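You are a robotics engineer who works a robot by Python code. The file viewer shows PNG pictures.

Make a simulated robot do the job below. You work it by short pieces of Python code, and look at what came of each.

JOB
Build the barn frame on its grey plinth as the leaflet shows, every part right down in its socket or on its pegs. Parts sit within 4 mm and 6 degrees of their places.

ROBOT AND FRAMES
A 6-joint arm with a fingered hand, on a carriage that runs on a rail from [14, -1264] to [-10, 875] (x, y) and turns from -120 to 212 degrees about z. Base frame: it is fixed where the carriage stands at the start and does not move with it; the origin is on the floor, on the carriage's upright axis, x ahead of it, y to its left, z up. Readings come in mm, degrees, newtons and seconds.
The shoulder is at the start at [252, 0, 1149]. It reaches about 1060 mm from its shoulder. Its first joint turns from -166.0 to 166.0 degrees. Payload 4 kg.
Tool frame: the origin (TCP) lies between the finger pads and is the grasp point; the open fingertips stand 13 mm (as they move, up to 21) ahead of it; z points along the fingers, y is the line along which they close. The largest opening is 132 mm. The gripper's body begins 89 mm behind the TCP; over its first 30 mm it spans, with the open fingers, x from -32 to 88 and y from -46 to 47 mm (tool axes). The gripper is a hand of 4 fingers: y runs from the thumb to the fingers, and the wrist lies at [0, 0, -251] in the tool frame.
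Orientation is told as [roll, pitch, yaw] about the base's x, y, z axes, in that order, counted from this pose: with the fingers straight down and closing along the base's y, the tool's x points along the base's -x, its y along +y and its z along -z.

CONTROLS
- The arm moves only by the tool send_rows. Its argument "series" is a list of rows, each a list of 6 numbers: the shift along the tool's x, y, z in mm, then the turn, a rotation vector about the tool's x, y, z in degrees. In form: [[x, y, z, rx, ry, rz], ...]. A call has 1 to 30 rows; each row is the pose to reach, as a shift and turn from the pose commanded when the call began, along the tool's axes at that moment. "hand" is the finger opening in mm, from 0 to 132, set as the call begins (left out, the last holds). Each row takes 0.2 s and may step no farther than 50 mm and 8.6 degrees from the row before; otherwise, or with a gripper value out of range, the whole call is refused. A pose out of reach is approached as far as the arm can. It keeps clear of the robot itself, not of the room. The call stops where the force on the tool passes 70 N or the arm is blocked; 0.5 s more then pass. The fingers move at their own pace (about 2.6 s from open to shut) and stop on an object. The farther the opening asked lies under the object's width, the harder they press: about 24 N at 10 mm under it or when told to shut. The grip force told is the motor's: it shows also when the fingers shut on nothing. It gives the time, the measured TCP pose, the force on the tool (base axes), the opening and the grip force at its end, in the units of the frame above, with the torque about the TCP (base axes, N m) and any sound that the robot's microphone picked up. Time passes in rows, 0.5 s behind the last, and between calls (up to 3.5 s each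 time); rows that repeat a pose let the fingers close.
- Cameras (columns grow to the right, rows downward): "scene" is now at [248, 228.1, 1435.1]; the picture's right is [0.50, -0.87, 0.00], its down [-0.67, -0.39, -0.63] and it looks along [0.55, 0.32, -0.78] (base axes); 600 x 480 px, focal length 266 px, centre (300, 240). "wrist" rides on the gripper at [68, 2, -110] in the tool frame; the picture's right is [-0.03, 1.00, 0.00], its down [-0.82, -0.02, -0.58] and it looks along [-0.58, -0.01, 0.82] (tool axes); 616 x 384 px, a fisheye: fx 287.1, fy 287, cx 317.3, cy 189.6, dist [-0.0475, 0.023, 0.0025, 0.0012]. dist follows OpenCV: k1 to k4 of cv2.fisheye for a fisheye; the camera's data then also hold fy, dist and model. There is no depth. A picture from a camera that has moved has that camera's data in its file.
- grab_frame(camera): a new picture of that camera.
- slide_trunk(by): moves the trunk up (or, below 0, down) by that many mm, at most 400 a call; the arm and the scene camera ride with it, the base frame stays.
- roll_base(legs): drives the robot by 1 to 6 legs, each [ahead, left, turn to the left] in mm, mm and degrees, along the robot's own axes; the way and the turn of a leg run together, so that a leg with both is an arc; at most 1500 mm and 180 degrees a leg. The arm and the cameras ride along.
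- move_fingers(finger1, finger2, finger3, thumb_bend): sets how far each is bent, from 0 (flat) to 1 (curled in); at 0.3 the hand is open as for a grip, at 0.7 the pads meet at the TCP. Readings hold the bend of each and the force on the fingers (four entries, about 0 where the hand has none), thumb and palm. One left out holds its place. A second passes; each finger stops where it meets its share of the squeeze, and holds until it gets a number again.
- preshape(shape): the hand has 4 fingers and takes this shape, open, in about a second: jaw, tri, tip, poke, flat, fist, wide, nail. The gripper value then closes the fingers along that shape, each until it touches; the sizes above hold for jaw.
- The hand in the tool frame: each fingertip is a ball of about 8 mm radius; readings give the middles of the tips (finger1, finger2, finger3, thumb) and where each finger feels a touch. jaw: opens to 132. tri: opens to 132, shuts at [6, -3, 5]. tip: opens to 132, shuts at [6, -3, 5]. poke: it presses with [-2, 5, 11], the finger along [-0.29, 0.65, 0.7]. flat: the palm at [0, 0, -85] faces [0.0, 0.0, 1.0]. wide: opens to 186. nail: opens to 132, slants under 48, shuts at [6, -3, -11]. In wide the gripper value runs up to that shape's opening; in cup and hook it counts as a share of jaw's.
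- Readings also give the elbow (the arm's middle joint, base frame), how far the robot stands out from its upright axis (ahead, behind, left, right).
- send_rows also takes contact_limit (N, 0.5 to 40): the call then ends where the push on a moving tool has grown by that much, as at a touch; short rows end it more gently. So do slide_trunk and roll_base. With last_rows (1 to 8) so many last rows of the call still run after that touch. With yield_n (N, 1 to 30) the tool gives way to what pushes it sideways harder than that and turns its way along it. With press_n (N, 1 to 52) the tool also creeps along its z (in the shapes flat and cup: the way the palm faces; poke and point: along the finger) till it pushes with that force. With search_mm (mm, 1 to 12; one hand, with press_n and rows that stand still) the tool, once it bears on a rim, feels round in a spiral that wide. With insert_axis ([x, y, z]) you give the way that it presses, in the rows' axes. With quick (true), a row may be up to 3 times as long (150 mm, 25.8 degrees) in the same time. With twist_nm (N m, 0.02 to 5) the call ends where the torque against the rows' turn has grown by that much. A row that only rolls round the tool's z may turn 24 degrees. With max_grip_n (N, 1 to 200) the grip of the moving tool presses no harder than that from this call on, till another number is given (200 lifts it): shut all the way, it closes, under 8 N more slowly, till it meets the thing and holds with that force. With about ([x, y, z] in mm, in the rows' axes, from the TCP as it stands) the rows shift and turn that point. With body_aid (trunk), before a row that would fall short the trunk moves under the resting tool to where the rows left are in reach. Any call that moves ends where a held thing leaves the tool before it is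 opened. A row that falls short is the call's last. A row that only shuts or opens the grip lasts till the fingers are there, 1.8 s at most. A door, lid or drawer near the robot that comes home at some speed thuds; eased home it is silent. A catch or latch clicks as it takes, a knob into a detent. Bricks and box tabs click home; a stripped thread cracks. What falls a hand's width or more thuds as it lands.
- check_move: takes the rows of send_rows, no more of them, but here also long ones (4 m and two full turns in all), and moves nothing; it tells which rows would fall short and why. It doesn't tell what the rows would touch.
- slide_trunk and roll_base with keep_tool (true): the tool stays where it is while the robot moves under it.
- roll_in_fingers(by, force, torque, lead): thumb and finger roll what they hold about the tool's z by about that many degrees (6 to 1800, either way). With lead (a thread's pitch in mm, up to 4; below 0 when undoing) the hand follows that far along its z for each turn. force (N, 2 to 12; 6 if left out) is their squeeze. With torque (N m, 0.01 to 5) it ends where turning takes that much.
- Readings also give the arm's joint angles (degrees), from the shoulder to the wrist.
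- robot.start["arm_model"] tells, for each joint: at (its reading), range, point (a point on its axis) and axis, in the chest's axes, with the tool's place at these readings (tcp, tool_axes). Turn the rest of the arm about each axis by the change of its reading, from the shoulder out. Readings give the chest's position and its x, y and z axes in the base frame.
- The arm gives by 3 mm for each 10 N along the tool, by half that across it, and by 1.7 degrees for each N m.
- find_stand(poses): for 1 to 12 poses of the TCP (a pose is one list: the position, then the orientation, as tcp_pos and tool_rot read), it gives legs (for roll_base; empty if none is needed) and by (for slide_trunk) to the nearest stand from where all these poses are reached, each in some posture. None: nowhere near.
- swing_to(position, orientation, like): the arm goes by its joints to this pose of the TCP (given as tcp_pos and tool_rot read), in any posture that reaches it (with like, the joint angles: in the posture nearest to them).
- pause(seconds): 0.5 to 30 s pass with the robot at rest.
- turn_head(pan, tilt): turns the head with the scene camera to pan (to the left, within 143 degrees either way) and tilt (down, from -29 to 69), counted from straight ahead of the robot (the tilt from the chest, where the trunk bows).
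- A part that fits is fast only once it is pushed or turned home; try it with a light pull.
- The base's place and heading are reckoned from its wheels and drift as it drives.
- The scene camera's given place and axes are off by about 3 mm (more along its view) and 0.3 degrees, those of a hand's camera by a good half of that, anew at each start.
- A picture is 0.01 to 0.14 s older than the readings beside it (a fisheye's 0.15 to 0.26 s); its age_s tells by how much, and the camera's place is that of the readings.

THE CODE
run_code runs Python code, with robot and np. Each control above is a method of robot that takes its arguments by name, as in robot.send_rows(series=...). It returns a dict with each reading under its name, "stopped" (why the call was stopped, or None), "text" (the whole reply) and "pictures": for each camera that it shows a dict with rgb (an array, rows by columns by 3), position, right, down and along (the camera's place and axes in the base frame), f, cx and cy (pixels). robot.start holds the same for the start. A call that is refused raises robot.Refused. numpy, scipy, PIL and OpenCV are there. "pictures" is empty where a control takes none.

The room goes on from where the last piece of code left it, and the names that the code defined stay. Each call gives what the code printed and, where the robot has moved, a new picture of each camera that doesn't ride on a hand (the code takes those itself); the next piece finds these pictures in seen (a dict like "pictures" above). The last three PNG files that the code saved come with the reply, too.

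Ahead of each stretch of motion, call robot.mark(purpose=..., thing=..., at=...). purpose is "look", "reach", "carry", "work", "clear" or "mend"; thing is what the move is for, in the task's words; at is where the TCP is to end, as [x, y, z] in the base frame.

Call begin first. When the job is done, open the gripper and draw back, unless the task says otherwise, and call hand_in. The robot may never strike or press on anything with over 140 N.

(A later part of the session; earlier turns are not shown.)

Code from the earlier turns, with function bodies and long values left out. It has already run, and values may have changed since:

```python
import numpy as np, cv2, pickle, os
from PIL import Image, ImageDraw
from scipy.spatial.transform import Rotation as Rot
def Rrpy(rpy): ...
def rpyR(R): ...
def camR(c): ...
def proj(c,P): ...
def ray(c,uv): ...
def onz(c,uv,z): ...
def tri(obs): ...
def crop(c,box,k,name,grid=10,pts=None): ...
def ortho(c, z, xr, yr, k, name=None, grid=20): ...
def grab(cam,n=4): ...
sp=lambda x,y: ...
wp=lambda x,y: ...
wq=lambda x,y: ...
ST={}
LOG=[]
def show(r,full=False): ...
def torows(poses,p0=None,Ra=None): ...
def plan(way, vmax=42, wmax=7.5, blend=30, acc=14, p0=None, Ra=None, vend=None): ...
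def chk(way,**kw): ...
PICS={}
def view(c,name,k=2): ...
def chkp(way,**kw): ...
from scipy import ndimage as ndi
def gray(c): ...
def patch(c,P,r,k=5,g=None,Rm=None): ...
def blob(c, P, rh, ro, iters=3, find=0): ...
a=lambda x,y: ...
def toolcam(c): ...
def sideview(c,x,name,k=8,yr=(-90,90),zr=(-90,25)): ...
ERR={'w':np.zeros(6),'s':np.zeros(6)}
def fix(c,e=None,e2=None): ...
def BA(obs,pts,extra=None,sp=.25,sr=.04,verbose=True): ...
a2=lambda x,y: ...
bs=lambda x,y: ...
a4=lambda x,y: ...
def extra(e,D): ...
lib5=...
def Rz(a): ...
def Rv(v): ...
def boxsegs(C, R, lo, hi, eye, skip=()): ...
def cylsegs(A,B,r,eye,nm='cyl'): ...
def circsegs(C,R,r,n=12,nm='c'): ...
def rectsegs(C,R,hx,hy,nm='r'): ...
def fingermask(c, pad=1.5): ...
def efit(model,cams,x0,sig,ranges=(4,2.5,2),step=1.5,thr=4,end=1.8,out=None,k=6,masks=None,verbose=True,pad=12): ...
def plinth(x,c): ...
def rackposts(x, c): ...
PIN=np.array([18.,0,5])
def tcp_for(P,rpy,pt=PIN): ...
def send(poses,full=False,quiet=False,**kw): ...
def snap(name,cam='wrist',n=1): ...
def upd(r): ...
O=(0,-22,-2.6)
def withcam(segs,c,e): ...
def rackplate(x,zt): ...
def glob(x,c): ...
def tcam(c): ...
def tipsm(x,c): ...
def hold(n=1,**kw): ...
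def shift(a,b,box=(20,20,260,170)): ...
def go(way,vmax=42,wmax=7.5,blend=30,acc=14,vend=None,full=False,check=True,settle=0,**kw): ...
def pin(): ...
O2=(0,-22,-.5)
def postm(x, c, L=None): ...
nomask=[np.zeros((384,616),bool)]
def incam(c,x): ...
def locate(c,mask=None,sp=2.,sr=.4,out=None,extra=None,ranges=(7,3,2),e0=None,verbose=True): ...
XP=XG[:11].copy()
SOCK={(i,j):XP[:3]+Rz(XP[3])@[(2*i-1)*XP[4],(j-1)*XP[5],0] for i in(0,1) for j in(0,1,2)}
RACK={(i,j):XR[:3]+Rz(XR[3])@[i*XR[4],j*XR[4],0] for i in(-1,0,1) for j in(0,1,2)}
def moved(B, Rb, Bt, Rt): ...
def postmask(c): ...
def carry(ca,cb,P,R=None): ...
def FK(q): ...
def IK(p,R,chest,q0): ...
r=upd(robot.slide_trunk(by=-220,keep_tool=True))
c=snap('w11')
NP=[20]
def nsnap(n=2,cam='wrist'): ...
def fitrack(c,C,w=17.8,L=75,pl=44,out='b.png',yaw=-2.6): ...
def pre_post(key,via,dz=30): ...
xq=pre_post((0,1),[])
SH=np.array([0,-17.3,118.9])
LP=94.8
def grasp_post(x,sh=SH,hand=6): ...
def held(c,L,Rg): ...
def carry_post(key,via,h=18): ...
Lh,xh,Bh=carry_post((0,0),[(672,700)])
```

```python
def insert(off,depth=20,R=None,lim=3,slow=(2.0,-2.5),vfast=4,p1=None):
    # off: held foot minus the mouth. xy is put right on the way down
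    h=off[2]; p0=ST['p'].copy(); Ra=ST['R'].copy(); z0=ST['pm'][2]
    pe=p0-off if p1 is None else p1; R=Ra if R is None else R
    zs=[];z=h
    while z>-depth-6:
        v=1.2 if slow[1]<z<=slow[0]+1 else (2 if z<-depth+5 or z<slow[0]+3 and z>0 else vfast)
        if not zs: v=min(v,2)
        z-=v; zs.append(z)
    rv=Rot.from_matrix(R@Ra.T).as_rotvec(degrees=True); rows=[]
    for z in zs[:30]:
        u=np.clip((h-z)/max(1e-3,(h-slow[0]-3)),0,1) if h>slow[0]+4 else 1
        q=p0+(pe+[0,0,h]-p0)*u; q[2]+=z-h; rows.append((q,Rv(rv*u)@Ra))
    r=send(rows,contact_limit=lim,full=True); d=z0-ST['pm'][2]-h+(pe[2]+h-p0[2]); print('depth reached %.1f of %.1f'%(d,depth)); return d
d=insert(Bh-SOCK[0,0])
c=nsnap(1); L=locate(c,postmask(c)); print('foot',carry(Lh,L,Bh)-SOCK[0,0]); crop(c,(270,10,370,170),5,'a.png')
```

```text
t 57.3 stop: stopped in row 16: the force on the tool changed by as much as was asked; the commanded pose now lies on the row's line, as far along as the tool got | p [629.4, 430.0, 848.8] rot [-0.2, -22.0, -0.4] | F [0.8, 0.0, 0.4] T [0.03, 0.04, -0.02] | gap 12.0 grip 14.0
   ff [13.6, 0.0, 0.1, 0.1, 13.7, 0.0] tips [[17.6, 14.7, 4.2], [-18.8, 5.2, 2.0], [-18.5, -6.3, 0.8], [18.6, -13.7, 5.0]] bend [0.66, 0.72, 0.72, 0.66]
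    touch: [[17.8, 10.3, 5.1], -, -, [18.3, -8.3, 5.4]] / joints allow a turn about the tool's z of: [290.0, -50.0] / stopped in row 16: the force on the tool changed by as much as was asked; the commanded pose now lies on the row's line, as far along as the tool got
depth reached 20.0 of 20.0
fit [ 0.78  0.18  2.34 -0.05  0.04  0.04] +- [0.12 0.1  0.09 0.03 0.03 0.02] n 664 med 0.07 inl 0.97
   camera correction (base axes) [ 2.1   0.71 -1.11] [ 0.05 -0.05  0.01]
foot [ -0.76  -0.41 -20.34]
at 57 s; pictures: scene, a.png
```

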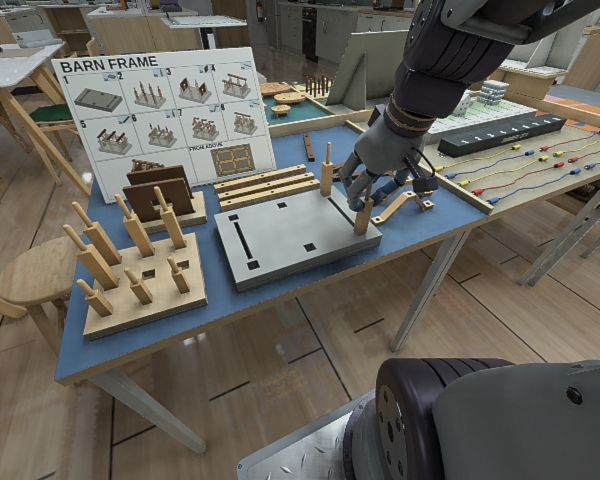

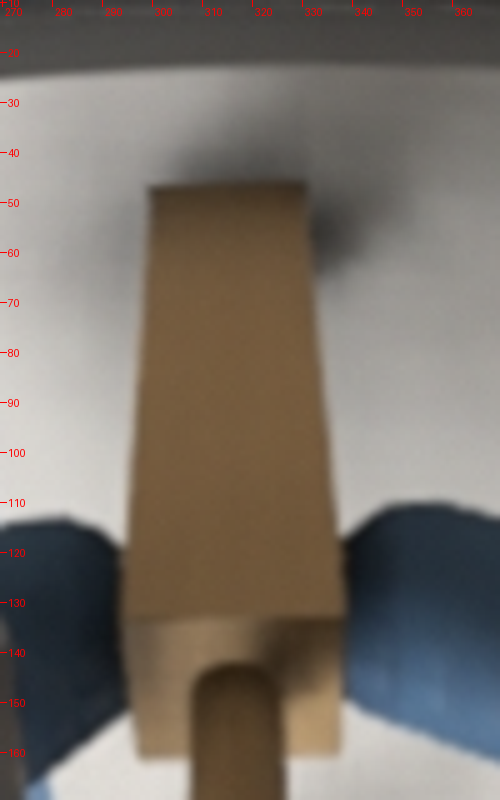

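```python
def release(thing,hand=30,up=80):
    robot.mark(purpose='clear',thing=thing,at=(ST['p']+[0,0,up]).tolist())
    return hold(1,hand=hand,quiet=True)
def next_post(key,done,thing):
    release(done)
    robot.mark(purpose='reach',thing=thing,at=tcp_for(RACK[key]-[0,0,12],O).tolist())
    return pre_post(key,[(ST['p']+[0,0,40],None),(ST['p']+[0,0,90],None)])
xq=next_post((0,2),'second post','third post')
```

```text
t 63.1 stop: None | p [696.7, 860.1, 878.5] rot [0.0, -22.3, -2.4] | F [-0.1, 0.6, 0.8] T [-0.03, 0.04, -0.01] | gap 30.6 grip 0.1
    mean force: [0.34, 0.57, -0.31] / joints allow a turn about the tool's z of: [200.0, -140.0]
fit [681.17 860.19 842.38   0.13   1.54  -2.9   75.    17.79   8.11  44.  ] +- [0.35 0.04 0.44 0.07 0.43 0.31 0.01 0.05 0.07 0.01] n 200 med 0.19 inl 0.91
vs map [-1.25 -0.82 -1.51] pin [681.96 860.72 867.04]
at 63 s; pictures: scene, a.png, b.png
```

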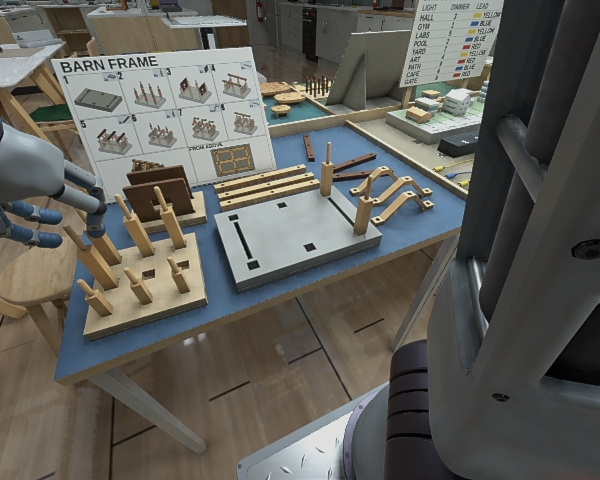

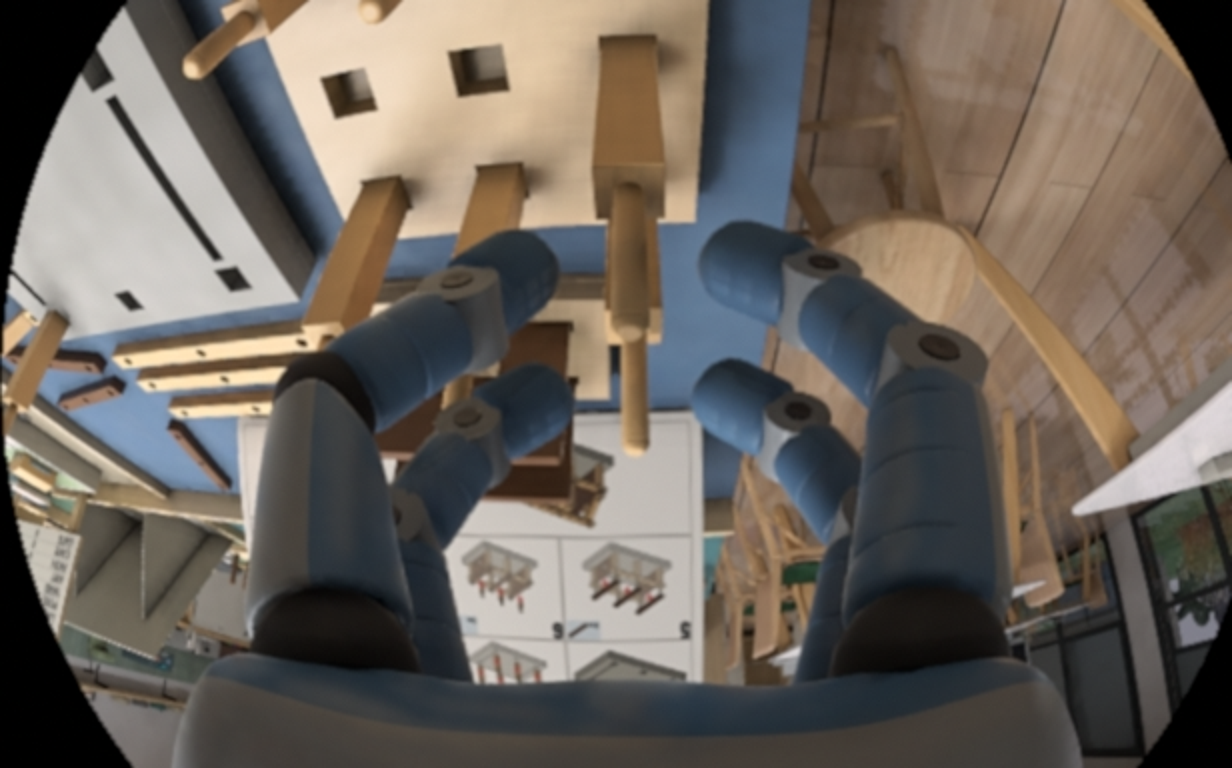

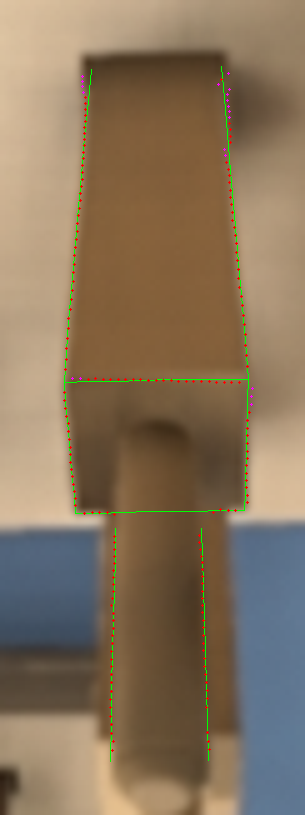

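```python
for l in LOG[-4:]: print(l['clock'],l['tcp_pos'],l['tool_rot'],l['chest position'],l['joint angles'])
def send(poses,full=False,quiet=False,**kw):
    p0,Ra=ST['p'].copy(),ST['R'].copy()
    r=upd(robot.send_rows(series=torows(poses,p0,Ra),**kw))
    if not quiet: show(r,full)
    p,R=poses[-1]; dp=ST['p']-p; dr=Rot.from_matrix(ST['R']@R.T).as_rotvec(degrees=True)
    ST['short']=np.linalg.norm(dp)>7 or np.linalg.norm(dr)>1.5
    if not any(k in kw for k in('press_n','yield_n','search_mm')):
        if not r['stopped'] and not ST['short']:
            d=p-p0; L=np.linalg.norm(d); g=np.clip(.3+L/400,.3,.9) if np.linalg.norm(r['wrist_force'])<2.5 else 0
            ST['p']=p+g*dp; ST['R']=Rv(.2*dr+np.degrees(np.cross(d,dp))/(L*L+400**2))@R
            if L>100 and not quiet: print('    arrival error',dp,dr)
        elif np.linalg.norm(dr)<1: ST['R']=R.copy()
    return r
grasp_post(xq)
robot.mark(purpose='carry',thing='third post',at=tcp_for(SOCK[1,1]+[0,0,62],O2).tolist())
Lh,xh,Bh=carry_post((1,1),[(672,700)])
```

```text
53.5 [630.1, 430.1, 885.3] [-0.2, -22.1, -0.5] [307.0, 535.1, 810.7] [24.2, -20.7, 0.0, 132.6, 11.6, 48.4, -120.1]
57.3 [629.4, 430.0, 848.8] [-0.2, -22.0, -0.4] [307.0, 535.1, 810.7] [24.1, -19.0, 0.0, 137.2, 12.8, 42.1, -121.8]
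58.9 [629.4, 430.0, 848.5] [-0.1, -22.0, -0.5] [307.0, 535.1, 810.7] [24.1, -19.0, 0.0, 137.3, 12.8, 42.0, -121.8]
63.1 [696.7, 860.1, 878.5] [0.0, -22.3, -2.4] [307.0, 535.1, 810.7] [-48.2, 5.8, 0.0, 108.5, -21.3, 53.0, -28.5]
d [  0.44  -1.23 -35.6 ]
t 65.0 stop: None | p [697.9, 859.9, 839.7] rot [-0.1, -22.3, -2.4] | F [0.3, -0.9, 0.1] T [-0.03, -0.03, 0.01] | gap 30.6 grip 0.1
    joints allow a turn about the tool's z of: [190.0, -140.0]
t 66.2 stop: None | p [698.0, 860.0, 839.8] rot [0.0, -22.3, -2.4] | F [0.0, -0.8, 0.3] T [0.04, 0.0, 0.02] | gap 15.3 grip 22.5
   ff [19.0, 0.1, 0.1, 0.0, 19.0, 0.1] tips [[17.8, 14.6, 3.6], [-17.5, 4.9, 1.4], [-17.7, -5.1, 0.6], [17.8, -13.7, 3.9]] bend [0.67, 0.72, 0.73, 0.65]
    mean force: [0.12, 0.14, 0.1] / touch: [[17.3, 8.8, 4.3], -, -, [18.1, -8.7, 4.8]] / joints allow a turn about the tool's z of: [190.0, -140.0]
t 70.2 stop: None | p [770.4, 532.7, 885.3] rot [0.3, -21.6, -0.8] | F [0.9, -0.2, -0.9] T [-0.01, 0.01, -0.03] | gap 15.3 grip 22.6
   ff [19.2, 0.0, 0.0, 0.1, 19.2, 0.0] tips [[17.8, 14.6, 3.6], [-17.5, 4.9, 1.4], [-17.7, -5.1, 0.6], [17.8, -13.7, 3.9]] bend [0.67, 0.72, 0.73, 0.65]
    mean force: [0.09, -0.12, -0.63] / touch: [[18.6, 9.0, 4.8], -, -, [18.4, -9.1, 3.8]] / joints allow a turn about the tool's z of: [260.0, -80.0]
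    arrival error [-0.78 -0.99 -1.43] [ 0.28  0.4  -0.19]
fit [ 0.35  0.66  1.07  0.16  0.05 -0.02] +- [0.28 0.28 0.22 0.09 0.05 0.03] n 473 med 0.10 inl 0.96
   camera correction (base axes) [ 1.27  0.31 -0.02] [0.02 0.16 0.06]
fit [753.65 532.24 886.17   1.01  -2.13  -0.04  94.8   17.93   7.81  44.  ] +- [0.37 0.03 0.29 0.03 0.14 0.31 0.05 0.07 0.06 0.01] n 280 med 0.27 inl 0.81
foot - socket [ 0.8  -0.91 16.21] in cam [ -1.53 -18.49 116.93]
at 70 s; pictures: scene, a.png, c.png, b.png
```

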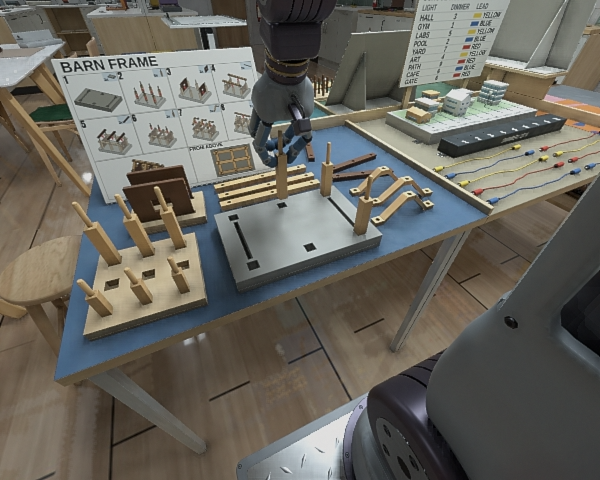

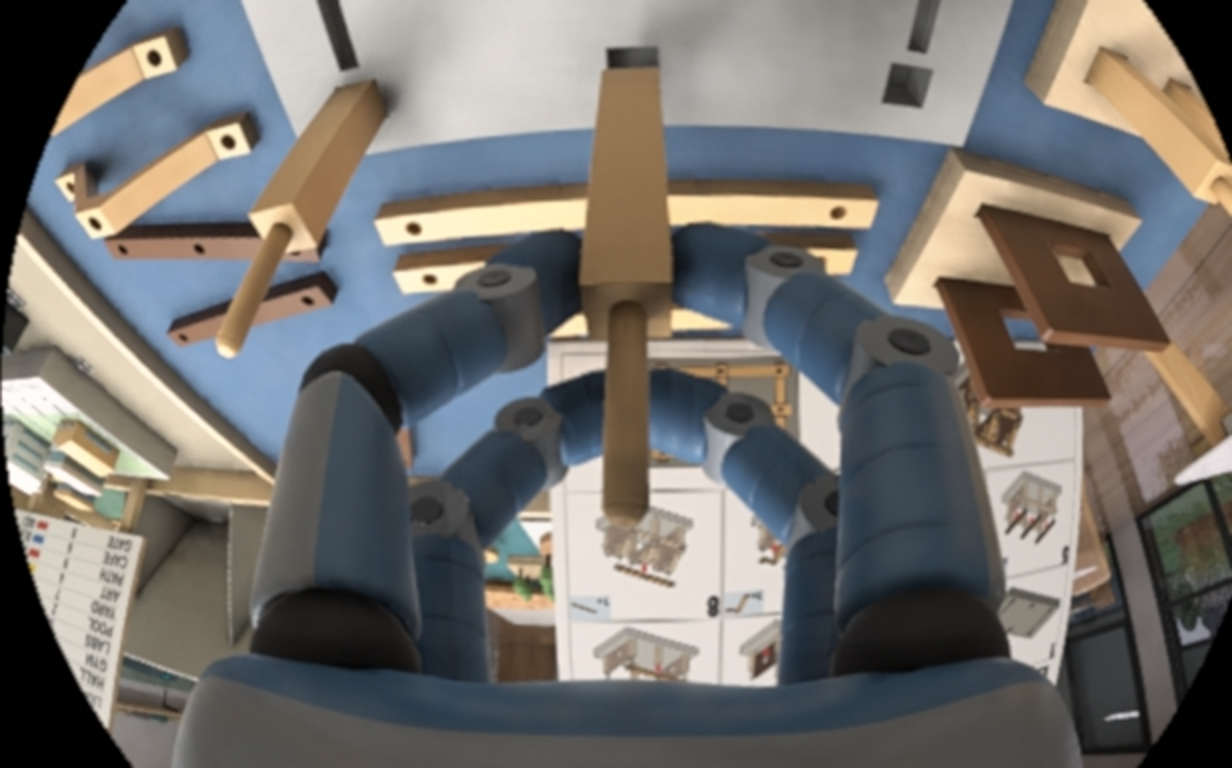

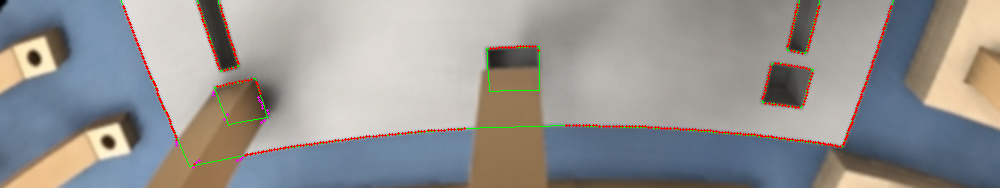

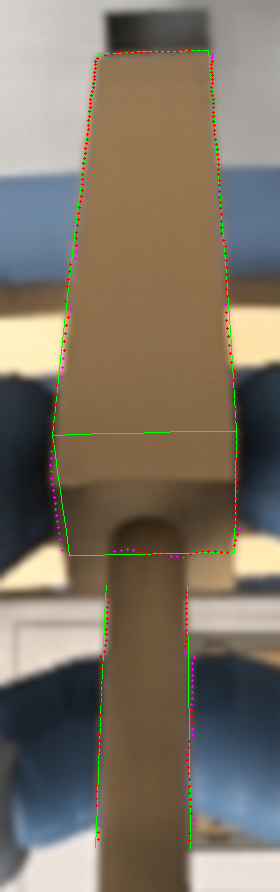

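```python
LAST={}
src=lib5.replace("    if verbose: print('fit'","    LAST['n']=int((abs(ea)<.6).sum()); LAST['sd']=sd\n    if verbose: print('fit'"); exec(src); lib5=src; open('lib5.py','w').write(lib5)
def held(c,L,Rg,sh=SH,Lp=None,w=17.8,pl=44,dzs=(-4,-2,0,2,4,6)):
    best=None; Lp=LP if Lp is None else Lp
    for dz in dzs:
        x0=np.r_[L['position']+camR(L).T@sh+[0,0,dz],Rot.from_matrix(Rg).as_rotvec(degrees=True),Lp,w,8.1,pl]
        sg=[.7,1.5,1.2,1.5,1.5,2,.05,.03,.2,.01]
        x=efit(postm,[L],x0,sg,masks=nomask,thr=2.5,ranges=(4,2.5,2),verbose=False)
        if best is None or LAST['n']>best[0]: best=(LAST['n'],x,x0)
    return efit(postm,[L],best[1],sg,masks=nomask,out='b.png',thr=2.5,ranges=(2,2))
xh=held(None,Lh,Rv([.8,0,-.5])); Bh=xh[:3]+Rv(xh[3:6])@[0,0,-xh[6]]; print('foot - socket',Bh-SOCK[1,1],'in cam',incam(Lh,xh)[0])
```

```text
fit [751.28 532.23 894.47   1.06  -0.98  -0.01  94.81  17.23   7.63  44.  ] +- [0.23 0.02 0.2  0.03 0.09 0.27 0.05 0.03 0.05 0.01] n 332 med 0.27 inl 0.88
foot - socket [-3.47 -0.83 24.44] in cam [ -1.49 -12.85 110.41]
at 70 s; pictures: b.png
```

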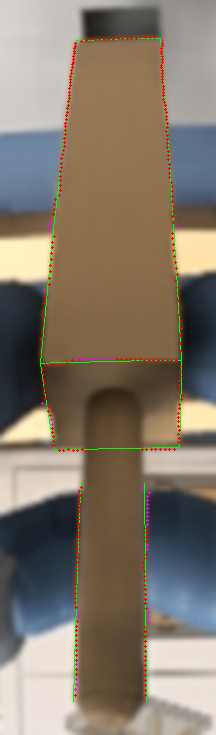

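```python
lib5=lib5.replace("o.append(e if raw else e*Wt/.35)","z=e*Wt/.35; o.append(e if raw else np.sign(z)*1.5*np.sqrt(np.log1p((z/1.5)**2)))").replace("least_squares(res,x,loss='cauchy',f_scale=1.5,x_scale=sig)","least_squares(res,x,x_scale=sig)").replace("verbose=True,pad=12):\n    x0=np.array(x0,float); x=x0.copy()","verbose=True,pad=12,start=None):\n    x0=np.array(x0,float); x=x0.copy() if start is None else np.array(start,float)")
exec(lib5); open('lib5.py','w').write(lib5)
def held(c,L,Rg,sh=SH,Lp=None,w=17.8,pl=44,dzs=(-4,-2,0,2,4,6)):
    best=None; Lp=LP if Lp is None else Lp
    x0=np.r_[L['position']+camR(L).T@sh,Rot.from_matrix(Rg).as_rotvec(degrees=True),Lp,w,8.1,pl]; sg=[.5,1.5,4,1.5,1.,2,.05,.03,.2,.01]
    for dz in dzs:
        x=efit(postm,[L],x0,sg,masks=nomask,thr=2.5,ranges=(4,2.5,2),verbose=False,start=x0+np.r_[0,0,dz,np.zeros(7)])
        if best is None or LAST['n']>best[0]: best=(LAST['n'],x)
    return efit(postm,[L],x0,sg,masks=nomask,out='b.png',thr=2.5,ranges=(2,2),start=best[1])
ch=PICS['w%d'%NP[0]]; Lh=locate(ch,postmask(ch))
xh=held(None,Lh,Rv([.8,0,-.5])); Bh=xh[:3]+Rv(xh[3:6])@[0,0,-xh[6]]; print('foot - socket',Bh-SOCK[1,1],'in cam',incam(Lh,xh)[0])
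print('expected shoulder z',843.4+ (ST['pm'][2]-839.8))
```

```text
fit [ 0.35  0.66  1.06  0.16  0.05 -0.02] +- [0.26 0.26 0.21 0.09 0.05 0.03] n 473 med 0.10 inl 0.96
   camera correction (base axes) [ 1.26  0.31 -0.02] [0.02 0.16 0.06]
fit [754.68 532.12 891.45   1.16   0.05   0.31  94.82  17.8    8.01  44.  ] +- [0.21 0.02 0.19 0.03 0.08 0.21 0.05 0.03 0.04 0.01] n 326 med 0.29 inl 0.84
foot - socket [-1.78 -0.78 21.4 ] in cam [ -1.53 -13.51 114.9 ]
expected shoulder z 888.9
at 70 s; pictures: b.png
```

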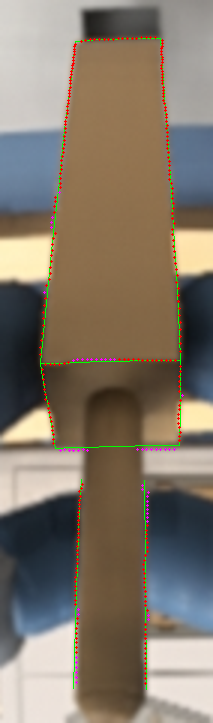

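```python
def postm(x,c,L=None):
    C=np.array(x[:3]);R=Rv(x[3:6]);w=x[7]/2
    o=boxsegs(C,R,[-w,-w,-x[6]],[w,w,0],c['position'],skip=c.get('skip',()))
    o+=cylsegs(C+R@[0,0,12],C+R@[0,0,x[9]-6],x[8]/2,c['position'],'g')
    if c.get('tip',True):
        e=R.T@(C-c['position']); a0=np.arctan2(e[1],e[0]); an=a0+np.radians(np.linspace(-45,45,8))
        P=C+np.c_[2.6*np.cos(an),2.6*np.sin(an),np.full(8,x[9])]@R.T; o+=[(P[i],P[i+1],'ct%d'%i) for i in range(7)]
    return o
tiles=[]
for n,zs in(('w9',None),('w10',None),('w22',None),('w23',None),('w25',None)):
    c=PICS[n]; tiles.append(crop(c,(298,228,338,272),7,'a.png',grid=10))
im=Image.new('RGB',(280*5,308)); [im.paste(t,(280*i,0)) for i,t in enumerate(tiles)]; im.save('a.png')
for n,key in(('w10',(1,0)),('w23',(0,0))):
    L=locate(PICS[n],postmask(PICS[n]),verbose=False); L['skip']=('z-',)
    x0=np.r_[SOCK[key][:2],850.25,0,0,-.5,72,17.8,8.1,43]
    efit(postm,[L],x0,[2,2,.1,1,1,2,.01,.3,.2,3],masks=nomask,out='b.png',thr=2.5,ranges=(5,3,2))
for n in('w8','w22'):
    L=locate(PICS[n],postmask(PICS[n]),verbose=False)
    x0=np.r_[L['position']+camR(L).T@SH,0,0,-.5,95,17.8,8.1,43]
    efit(postm,[L],x0,[2,2,2,1,1,2,.01,.03,.2,3],masks=nomask,out='c.png',thr=2.5,ranges=(5,3,2))
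```

```text
fit [754.63 429.44 850.26   0.23  -3.69   0.86  72.    18.3    8.05  44.68] +- [0.13 0.02 0.1  0.03 0.2  0.27 0.01 0.04 0.04 0.11] n 271 med 0.25 inl 0.87
fit [613.82 431.22 850.25  -0.2   -0.45  -0.49  72.    17.69   8.27  44.  ] +- [0.12 0.02 0.1  0.04 0.19 0.22 0.01 0.04 0.04 0.09] n 273 med 0.19 inl 0.90
fit [754.55 426.09 887.15  -0.96   0.22  -1.3   95.    17.82   8.2   42.6 ] +- [0.22 0.02 0.2  0.03 0.09 0.22 0.01 0.03 0.05 0.13] n 307 med 0.23 inl 0.86
fit [616.26 431.04 886.38  -0.38  -0.39  -0.61  95.    17.81   8.11  42.59] +- [0.22 0.02 0.2  0.03 0.09 0.22 0.01 0.03 0.05 0.13] n 303 med 0.17 inl 0.93
at 70 s; pictures: a.png, b.png, c.png
```

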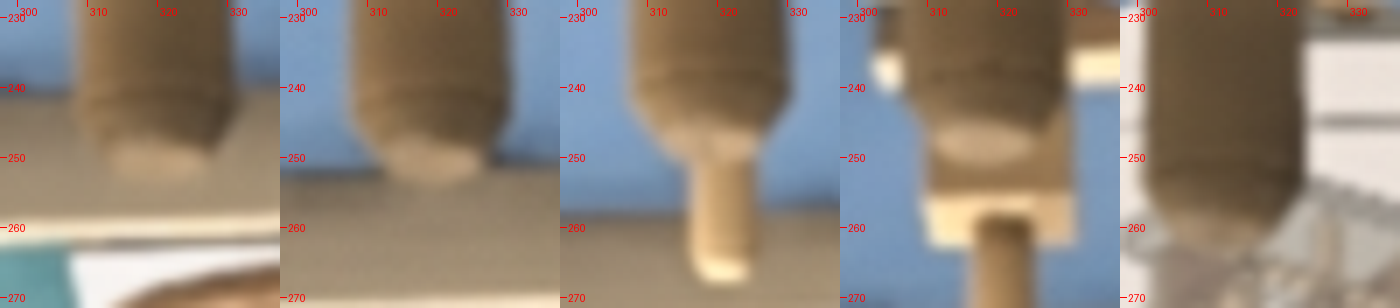

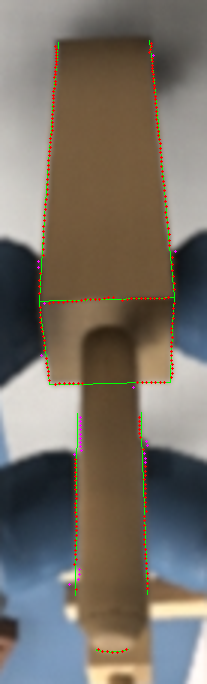

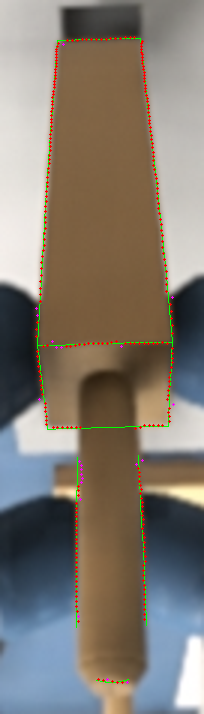

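```python
def locs(c,out=None,mask=None,extra=None,verbose=True,ranges=(3,2,1.5)):
    c0=fix(c)
    def mod(x,cc): return withcam(plinth(XP,cc)+(extra(fix(cc,x)) if extra else []),cc,x)
    e=efit(mod,[c0],ERR.get('s2',np.zeros(6)),[2]*3+[.25]*3,masks=[np.zeros((480,600),bool) if mask is None else mask],out=out,ranges=ranges,step=1,end=1.2,verbose=verbose)
    return fix(c0,e),e
sc=nsnap(3,'scene'); Ls,e=locs(sc,'a.png',ranges=(4,3,2,1.5)); ERR['s2']=e
Lh['tip']=False; Ls['tip']=False
x0=np.r_[754.7,532.1,890.5,1.1,0,-.3,95,17.8,8.1,44]
x=efit(postm,[Ls],x0,[2,2,3,.5,.7,1,.01,.3,.2,.01],masks=[np.zeros((480,600),bool)],out='b.png',thr=2.5,ranges=(2,1.5),step=1,end=1,k=9)
Bs=x[:3]+Rv(x[3:6])@[0,0,-x[6]]; print(Bs-SOCK[1,1])
# three-point check from the rows of foot, shoulder and tip edges
def rowedge(c,v,u0,u1):
    g=gray(c)[:,u0:u1].mean(1); s=np.arange(v-3,v+3,.05); from scipy.interpolate import CubicSpline
    d=abs(ndi.gaussian_filter1d(CubicSpline(np.arange(384),g)(s),8,order=1)); return s[d.argmax()]
for n,vs,us in(('w8',(31,135,247),(316,310,319)),('w22',(32,133,245),(316,310,318)),('w25',(34,141,258),(316,308,312))):
    c=PICS[n]; print(n,[round(rowedge(c,v,u-3,u+4),2) for v,u in zip(vs,us)])
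```

```text
fit [ 0.68 -3.32  2.61 -0.01 -0.15 -0.01] +- [0.49 0.42 0.26 0.05 0.05 0.02] n 681 med 0.07 inl 0.97
fit [756.48 531.4  889.45   0.85  -0.64  -0.8   95.    17.51   8.2   44.  ] +- [1.56 0.57 0.86 0.17 0.39 0.61 0.01 0.14 0.16 0.01] n 175 med 0.20 inl 0.86
[ 1.18 -2.02 19.22]
w8 [np.float64(30.9), np.float64(135.45), np.float64(248.15)]
w22 [np.float64(31.65), np.float64(133.2), np.float64(245.6)]
w25 [np.float64(33.5), np.float64(140.3), np.float64(258.3)]
at 70 s; pictures: a.png, b.png
```

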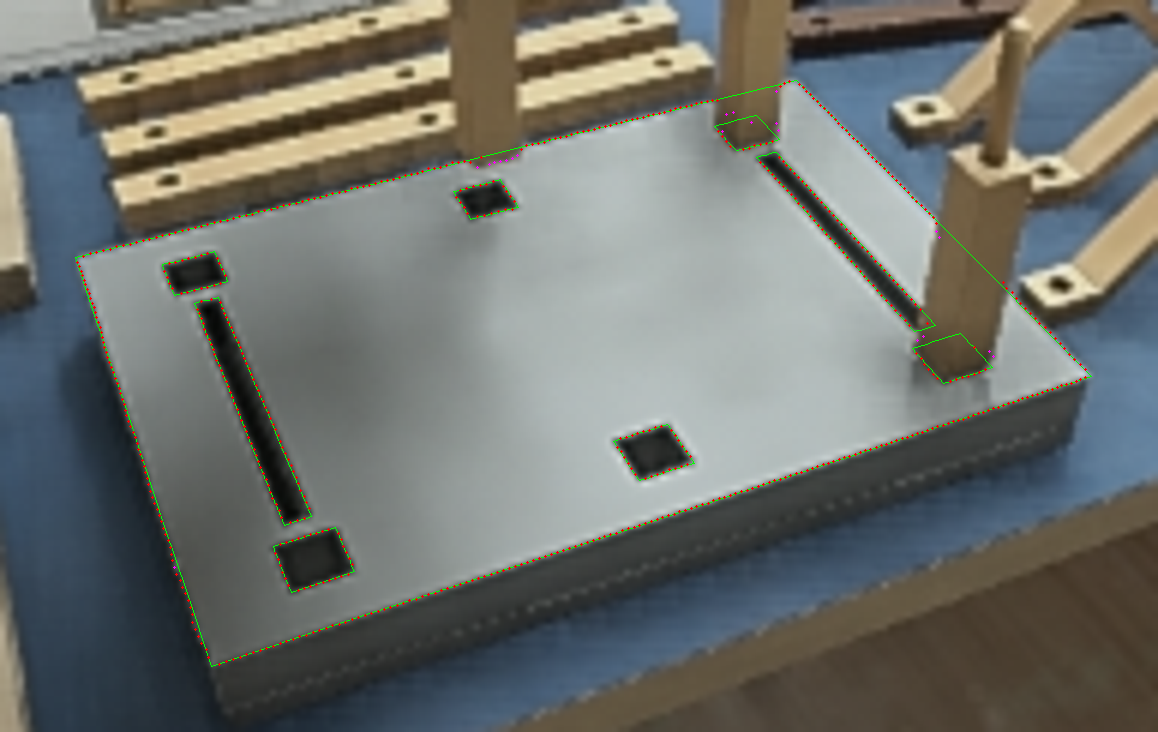

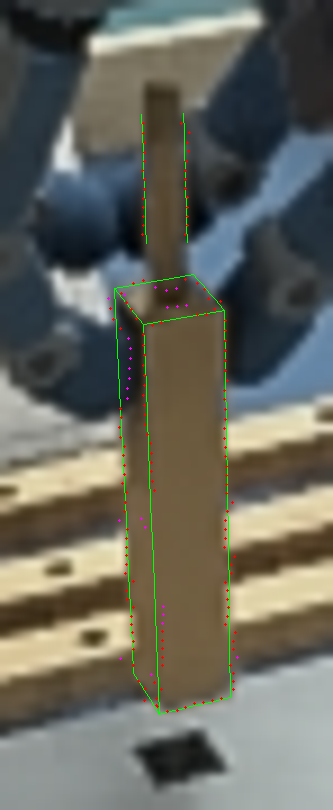

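```python
def finish(key,off,**kw):
    d=insert(off,**kw)
    c=nsnap(1); L=locate(c,postmask(c),verbose=False); f=carry(Lh,L,Bh)-SOCK[key]; print('foot',f); crop(c,(270,10,370,170),5,'a.png'); return f
f=finish((1,1),np.array([-1.7,-.8,21.2]))
```

```text
t 74.0 stop: stopped in row 17: the force on the tool changed by as much as was asked; the commanded pose now lies on the row's line, as far along as the tool got | p [771.6, 534.5, 844.1] rot [0.3, -21.6, -0.8] | F [0.2, 0.0, 1.1] T [-0.02, 0.0, 0.02] | gap 15.6 grip 22.9
   ff [20.1, 0.0, 0.0, 0.0, 19.9, 0.1] tips [[17.8, 14.6, 3.6], [-17.5, 4.9, 1.4], [-17.7, -5.1, 0.6], [18.2, -12.8, 4.4]] bend [0.67, 0.72, 0.73, 0.65]
    touch: [[17.8, 8.5, 3.6], -, -, [17.7, -8.7, 3.8]] / joints allow a turn about the tool's z of: [260.0, -80.0] / stopped in row 17: the force on the tool changed by as much as was asked; the commanded pose now lies on the row's line, as far along as the tool got
depth reached 20.0 of 20.0
foot [ -0.29   0.89 -19.33]
at 74 s; pictures: scene, a.png
```

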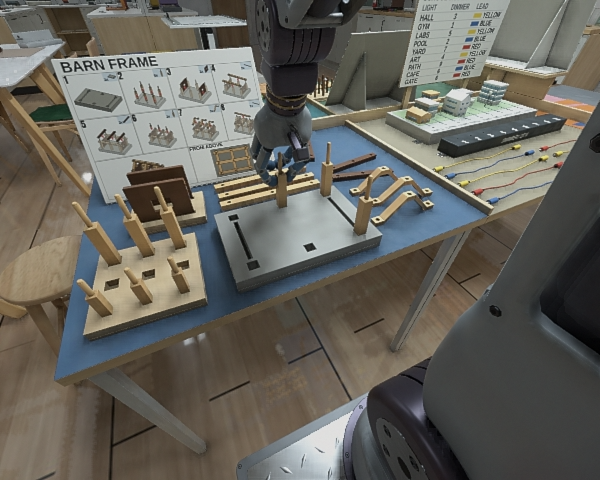

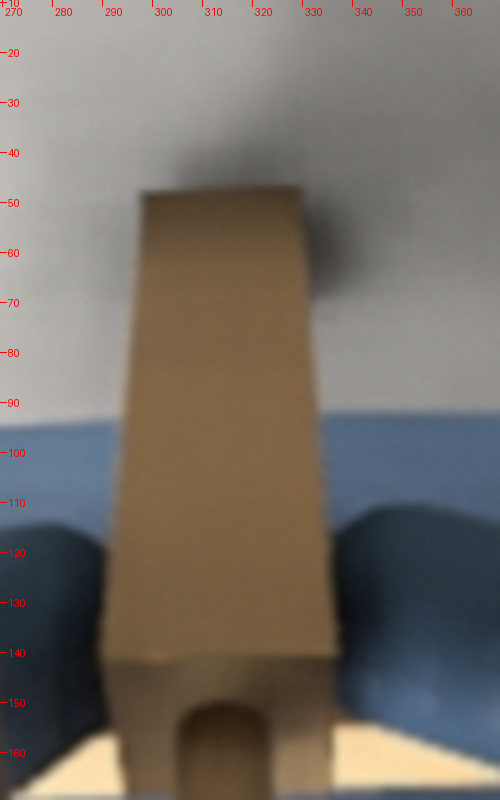

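```python
xq=next_post((1,0),'third post','fourth post')
```

```text
t 78.4 stop: None | p [747.0, 747.1, 873.8] rot [0.0, -21.9, -2.9] | F [1.1, 0.7, 0.3] T [0.0, 0.01, -0.01] | gap 29.3 grip 0.1
    mean force: [0.4, 0.13, 0.08] / joints allow a turn about the tool's z of: [210.0, -120.0]
    arrival error [-0.24 -0.66  0.52] [ 0.   0.1 -0.3]
fit [730.73 749.57 843.53   0.3    1.32  -2.9   75.    17.8    8.3   44.  ] +- [0.25 0.03 0.28 0.06 0.25 0.32 0.01 0.04 0.06 0.01] n 211 med 0.23 inl 0.86
vs map [-1.71  1.14 -0.37] pin [732.23 747.89 862.34]
at 78 s; pictures: scene, a.png, b.png
```

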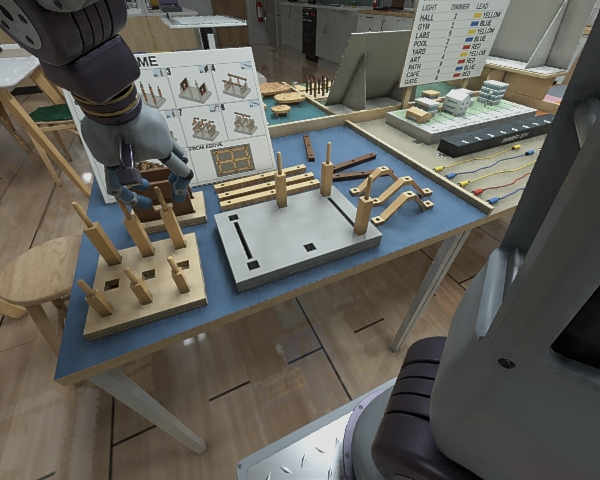

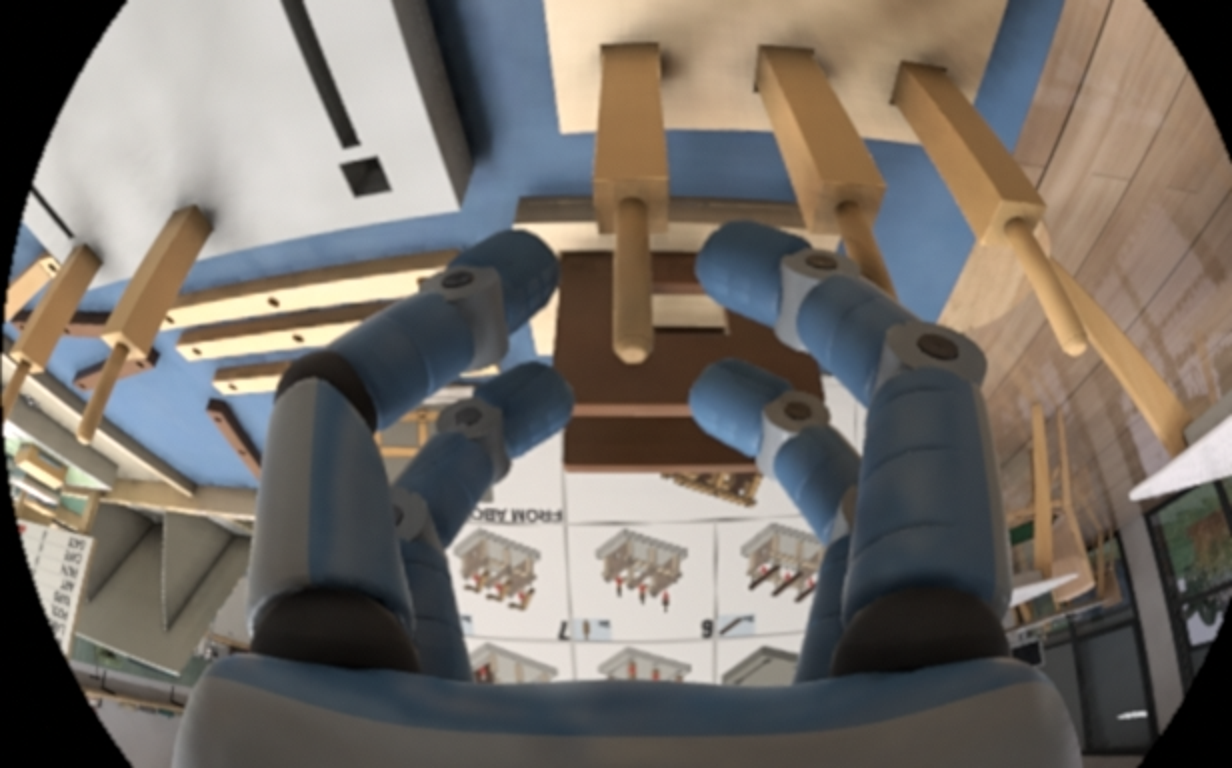

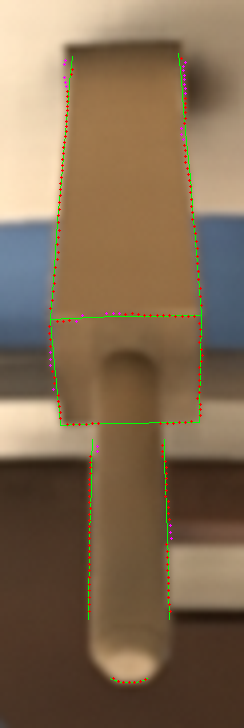

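```python
LP=95.
def held2(L,Rg,**kw):
    L['tip']=False; x=held(None,L,Rg,**kw); return x
def carry_post(key,via,h=17):
    Rin=ST['R'].T@Rz(-2.6); P0=pin(); zh=SOCK[key][2]+h+LP-12.7
    way=[(ST['p']+[0,0,25],None),(ST['p']+[0,0,50],None)]+[(tcp_for([*v,P0[2]+50],O2),O2) for v in via]+[(tcp_for([*SOCK[key][:2],zh],O2,PIN+[0,.5,0]),O2)]
    z0=ST['pm'][2]
    r=go(way,vmax=36,acc=7,vend=9,blend=22,settle=2,full=True)
    c=nsnap(); view(c,'a.png'); L=locate(c,postmask(c),out='c.png'); x=held2(L,ST['R']@Rin)
    B=x[:3]+Rv(x[3:6])@[0,0,-x[6]]; print('foot - socket',B-SOCK[key],'in cam',incam(L,x)[0],'expected shoulder',843.9+ST['pm'][2]-z0); return L,x,B
grasp_post(xq)
robot.mark(purpose='carry',thing='fourth post',at=tcp_for(SOCK[0,1]+[0,0,62],O2).tolist())
Lh,xh,Bh=carry_post((0,1),[(715,700)])
```

```text
d [  0.8   -0.63 -30.24]
t 80.1 stop: None | p [748.9, 747.5, 842.6] rot [0.0, -21.9, -2.9] | F [0.4, 0.1, 0.2] T [-0.03, -0.03, 0.03] | gap 29.3 grip 0.1
    joints allow a turn about the tool's z of: [210.0, -130.0]
t 81.4 stop: None | p [748.8, 747.4, 842.8] rot [0.0, -21.9, -2.9] | F [0.5, -0.1, 0.4] T [0.04, -0.04, -0.02] | gap 11.8 grip 15.1
   ff [14.2, 0.0, 0.0, 0.0, 14.2, 0.0] tips [[17.9, 14.9, 5.1], [-19.1, 5.6, 1.5], [-17.6, -4.3, 1.8], [18.5, -13.3, 5.5]] bend [0.66, 0.72, 0.72, 0.66]
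    mean force: [-0.13, 0.12, 0.53] / touch: [[17.6, 10.3, 5.0], -, -, [18.1, -8.5, 5.2]] / joints allow a turn about the tool's z of: [210.0, -130.0]
t 84.6 stop: None | p [630.1, 535.7, 887.3] rot [-0.2, -21.9, -0.3] | F [-0.2, -0.3, 0.6] T [-0.04, 0.01, -0.01] | gap 11.6 grip 13.2
   ff [12.7, 0.0, 0.1, 0.0, 12.5, 0.1] tips [[17.9, 14.9, 5.1], [-19.1, 5.6, 1.5], [-17.6, -4.3, 1.8], [17.9, -13.5, 5.3]] bend [0.66, 0.72, 0.72, 0.66]
    mean force: [0.49, -0.03, -0.53] / touch: [[17.8, 9.1, 4.4], -, -, [17.3, -8.9, 5.5]] / joints allow a turn about the tool's z of: [260.0, -80.0]
    arrival error [-1.17  0.36  1.37] [-0.18  0.1   0.13]
fit [-0.11  2.05  1.47  0.05  0.07  0.04] +- [0.21 0.11 0.04 0.03 0.03 0.03] n 708 med 0.08 inl 0.97
   camera correction (base axes) [ 2.34 -0.19  0.93] [0.07 0.05 0.04]
fit [615.2  535.32 888.02  -0.36  -0.26   0.66  94.99  17.83   8.11  44.  ] +- [0.2  0.02 0.19 0.03 0.08 0.22 0.05 0.03 0.04 0.01] n 303 med 0.19 inl 0.83
foot - socket [-0.82 -1.24 17.78] in cam [ -1.04 -18.15 118.33] expected shoulder 888.3999999999999
at 85 s; pictures: scene, a.png, c.png, b.png
```

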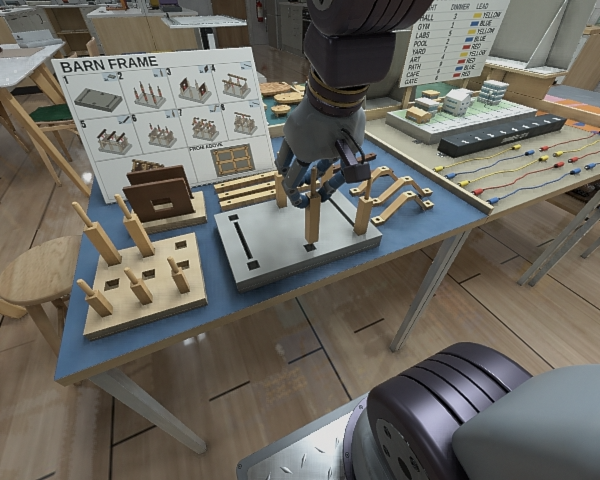

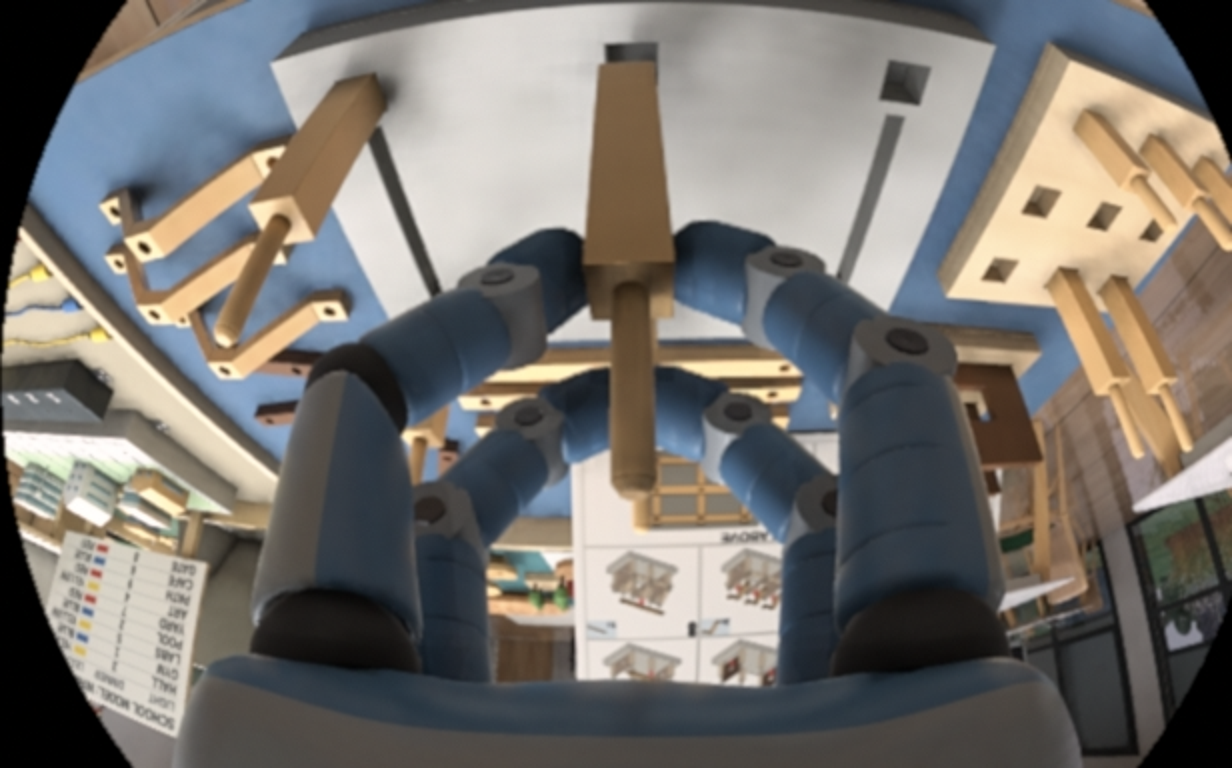

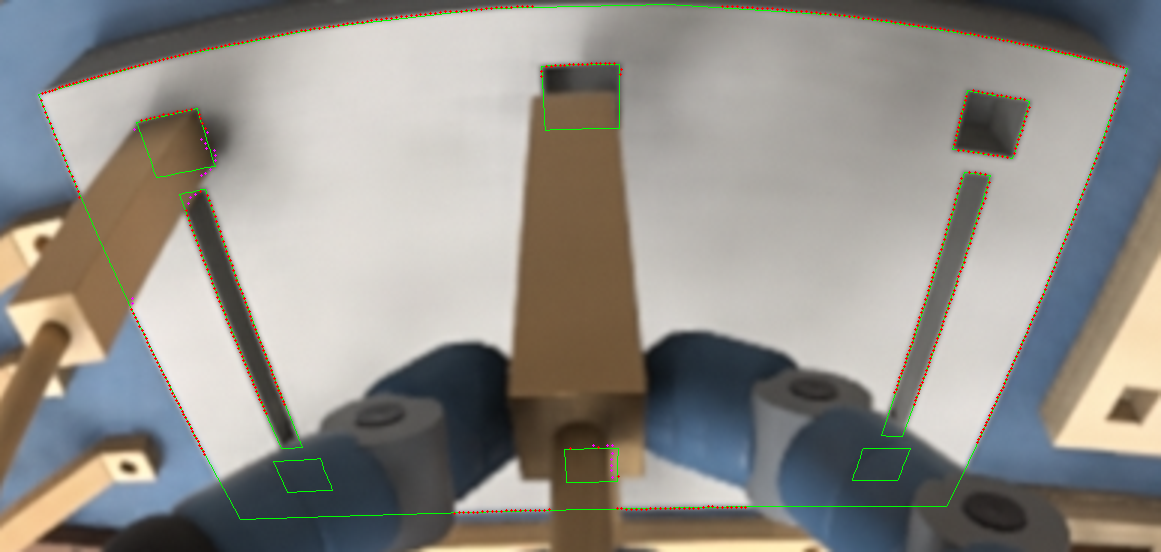

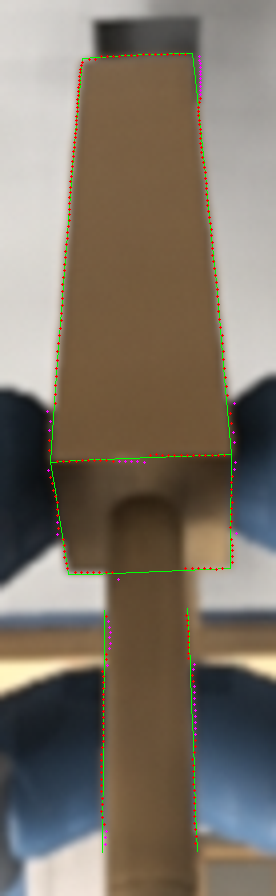

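```python
f=finish((0,1),Bh-SOCK[0,1])
if f[2]<-18.5: xq=next_post((1,1),'fourth post','fifth post')
```

```text
t 88.5 stop: stopped in row 17: the force on the tool changed by as much as was asked; the commanded pose now lies on the row's line, as far along as the tool got | p [632.8, 536.1, 847.9] rot [-0.1, -21.8, -0.5] | F [0.0, -0.4, 1.8] T [0.03, 0.02, 0.02] | gap 11.7 grip 13.4
   ff [13.6, 0.0, 0.0, 0.0, 13.6, 0.1] tips [[18.5, 14.3, 5.8], [-19.1, 5.6, 1.5], [-17.6, -4.3, 1.8], [17.9, -13.5, 5.3]] bend [0.66, 0.72, 0.72, 0.66]
    touch: [[17.5, 9.2, 4.9], -, -, [18.1, -9.2, 5.6]] / joints allow a turn about the tool's z of: [260.0, -80.0] / stopped in row 17: the force on the tool changed by as much as was asked; the commanded pose now lies on the row's line, as far along as the tool got
depth reached 21.6 of 20.0
foot [  0.87  -0.56 -21.  ]
t 93.3 stop: None | p [749.0, 804.6, 874.9] rot [0.0, -22.0, -2.6] | F [-0.3, -0.7, 0.1] T [0.04, 0.03, 0.0] | gap 30.4 grip 0.2
    mean force: [-0.15, -0.01, 0.15] / joints allow a turn about the tool's z of: [210.0, -130.0]
    arrival error [-0.75  1.81  1.62] [-0. -0.  0.]
fit [733.58 803.73 844.27   0.03   0.7   -2.39  75.    17.77   8.4   44.  ] +- [0.23 0.03 0.26 0.05 0.22 0.32 0.01 0.04 0.06 0.01] n 211 med 0.23 inl 0.83
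vs map [-1.36  0.27  0.37] pin [734.28 805.08 863.35]
at 93 s; pictures: scene, a.png, b.png
```

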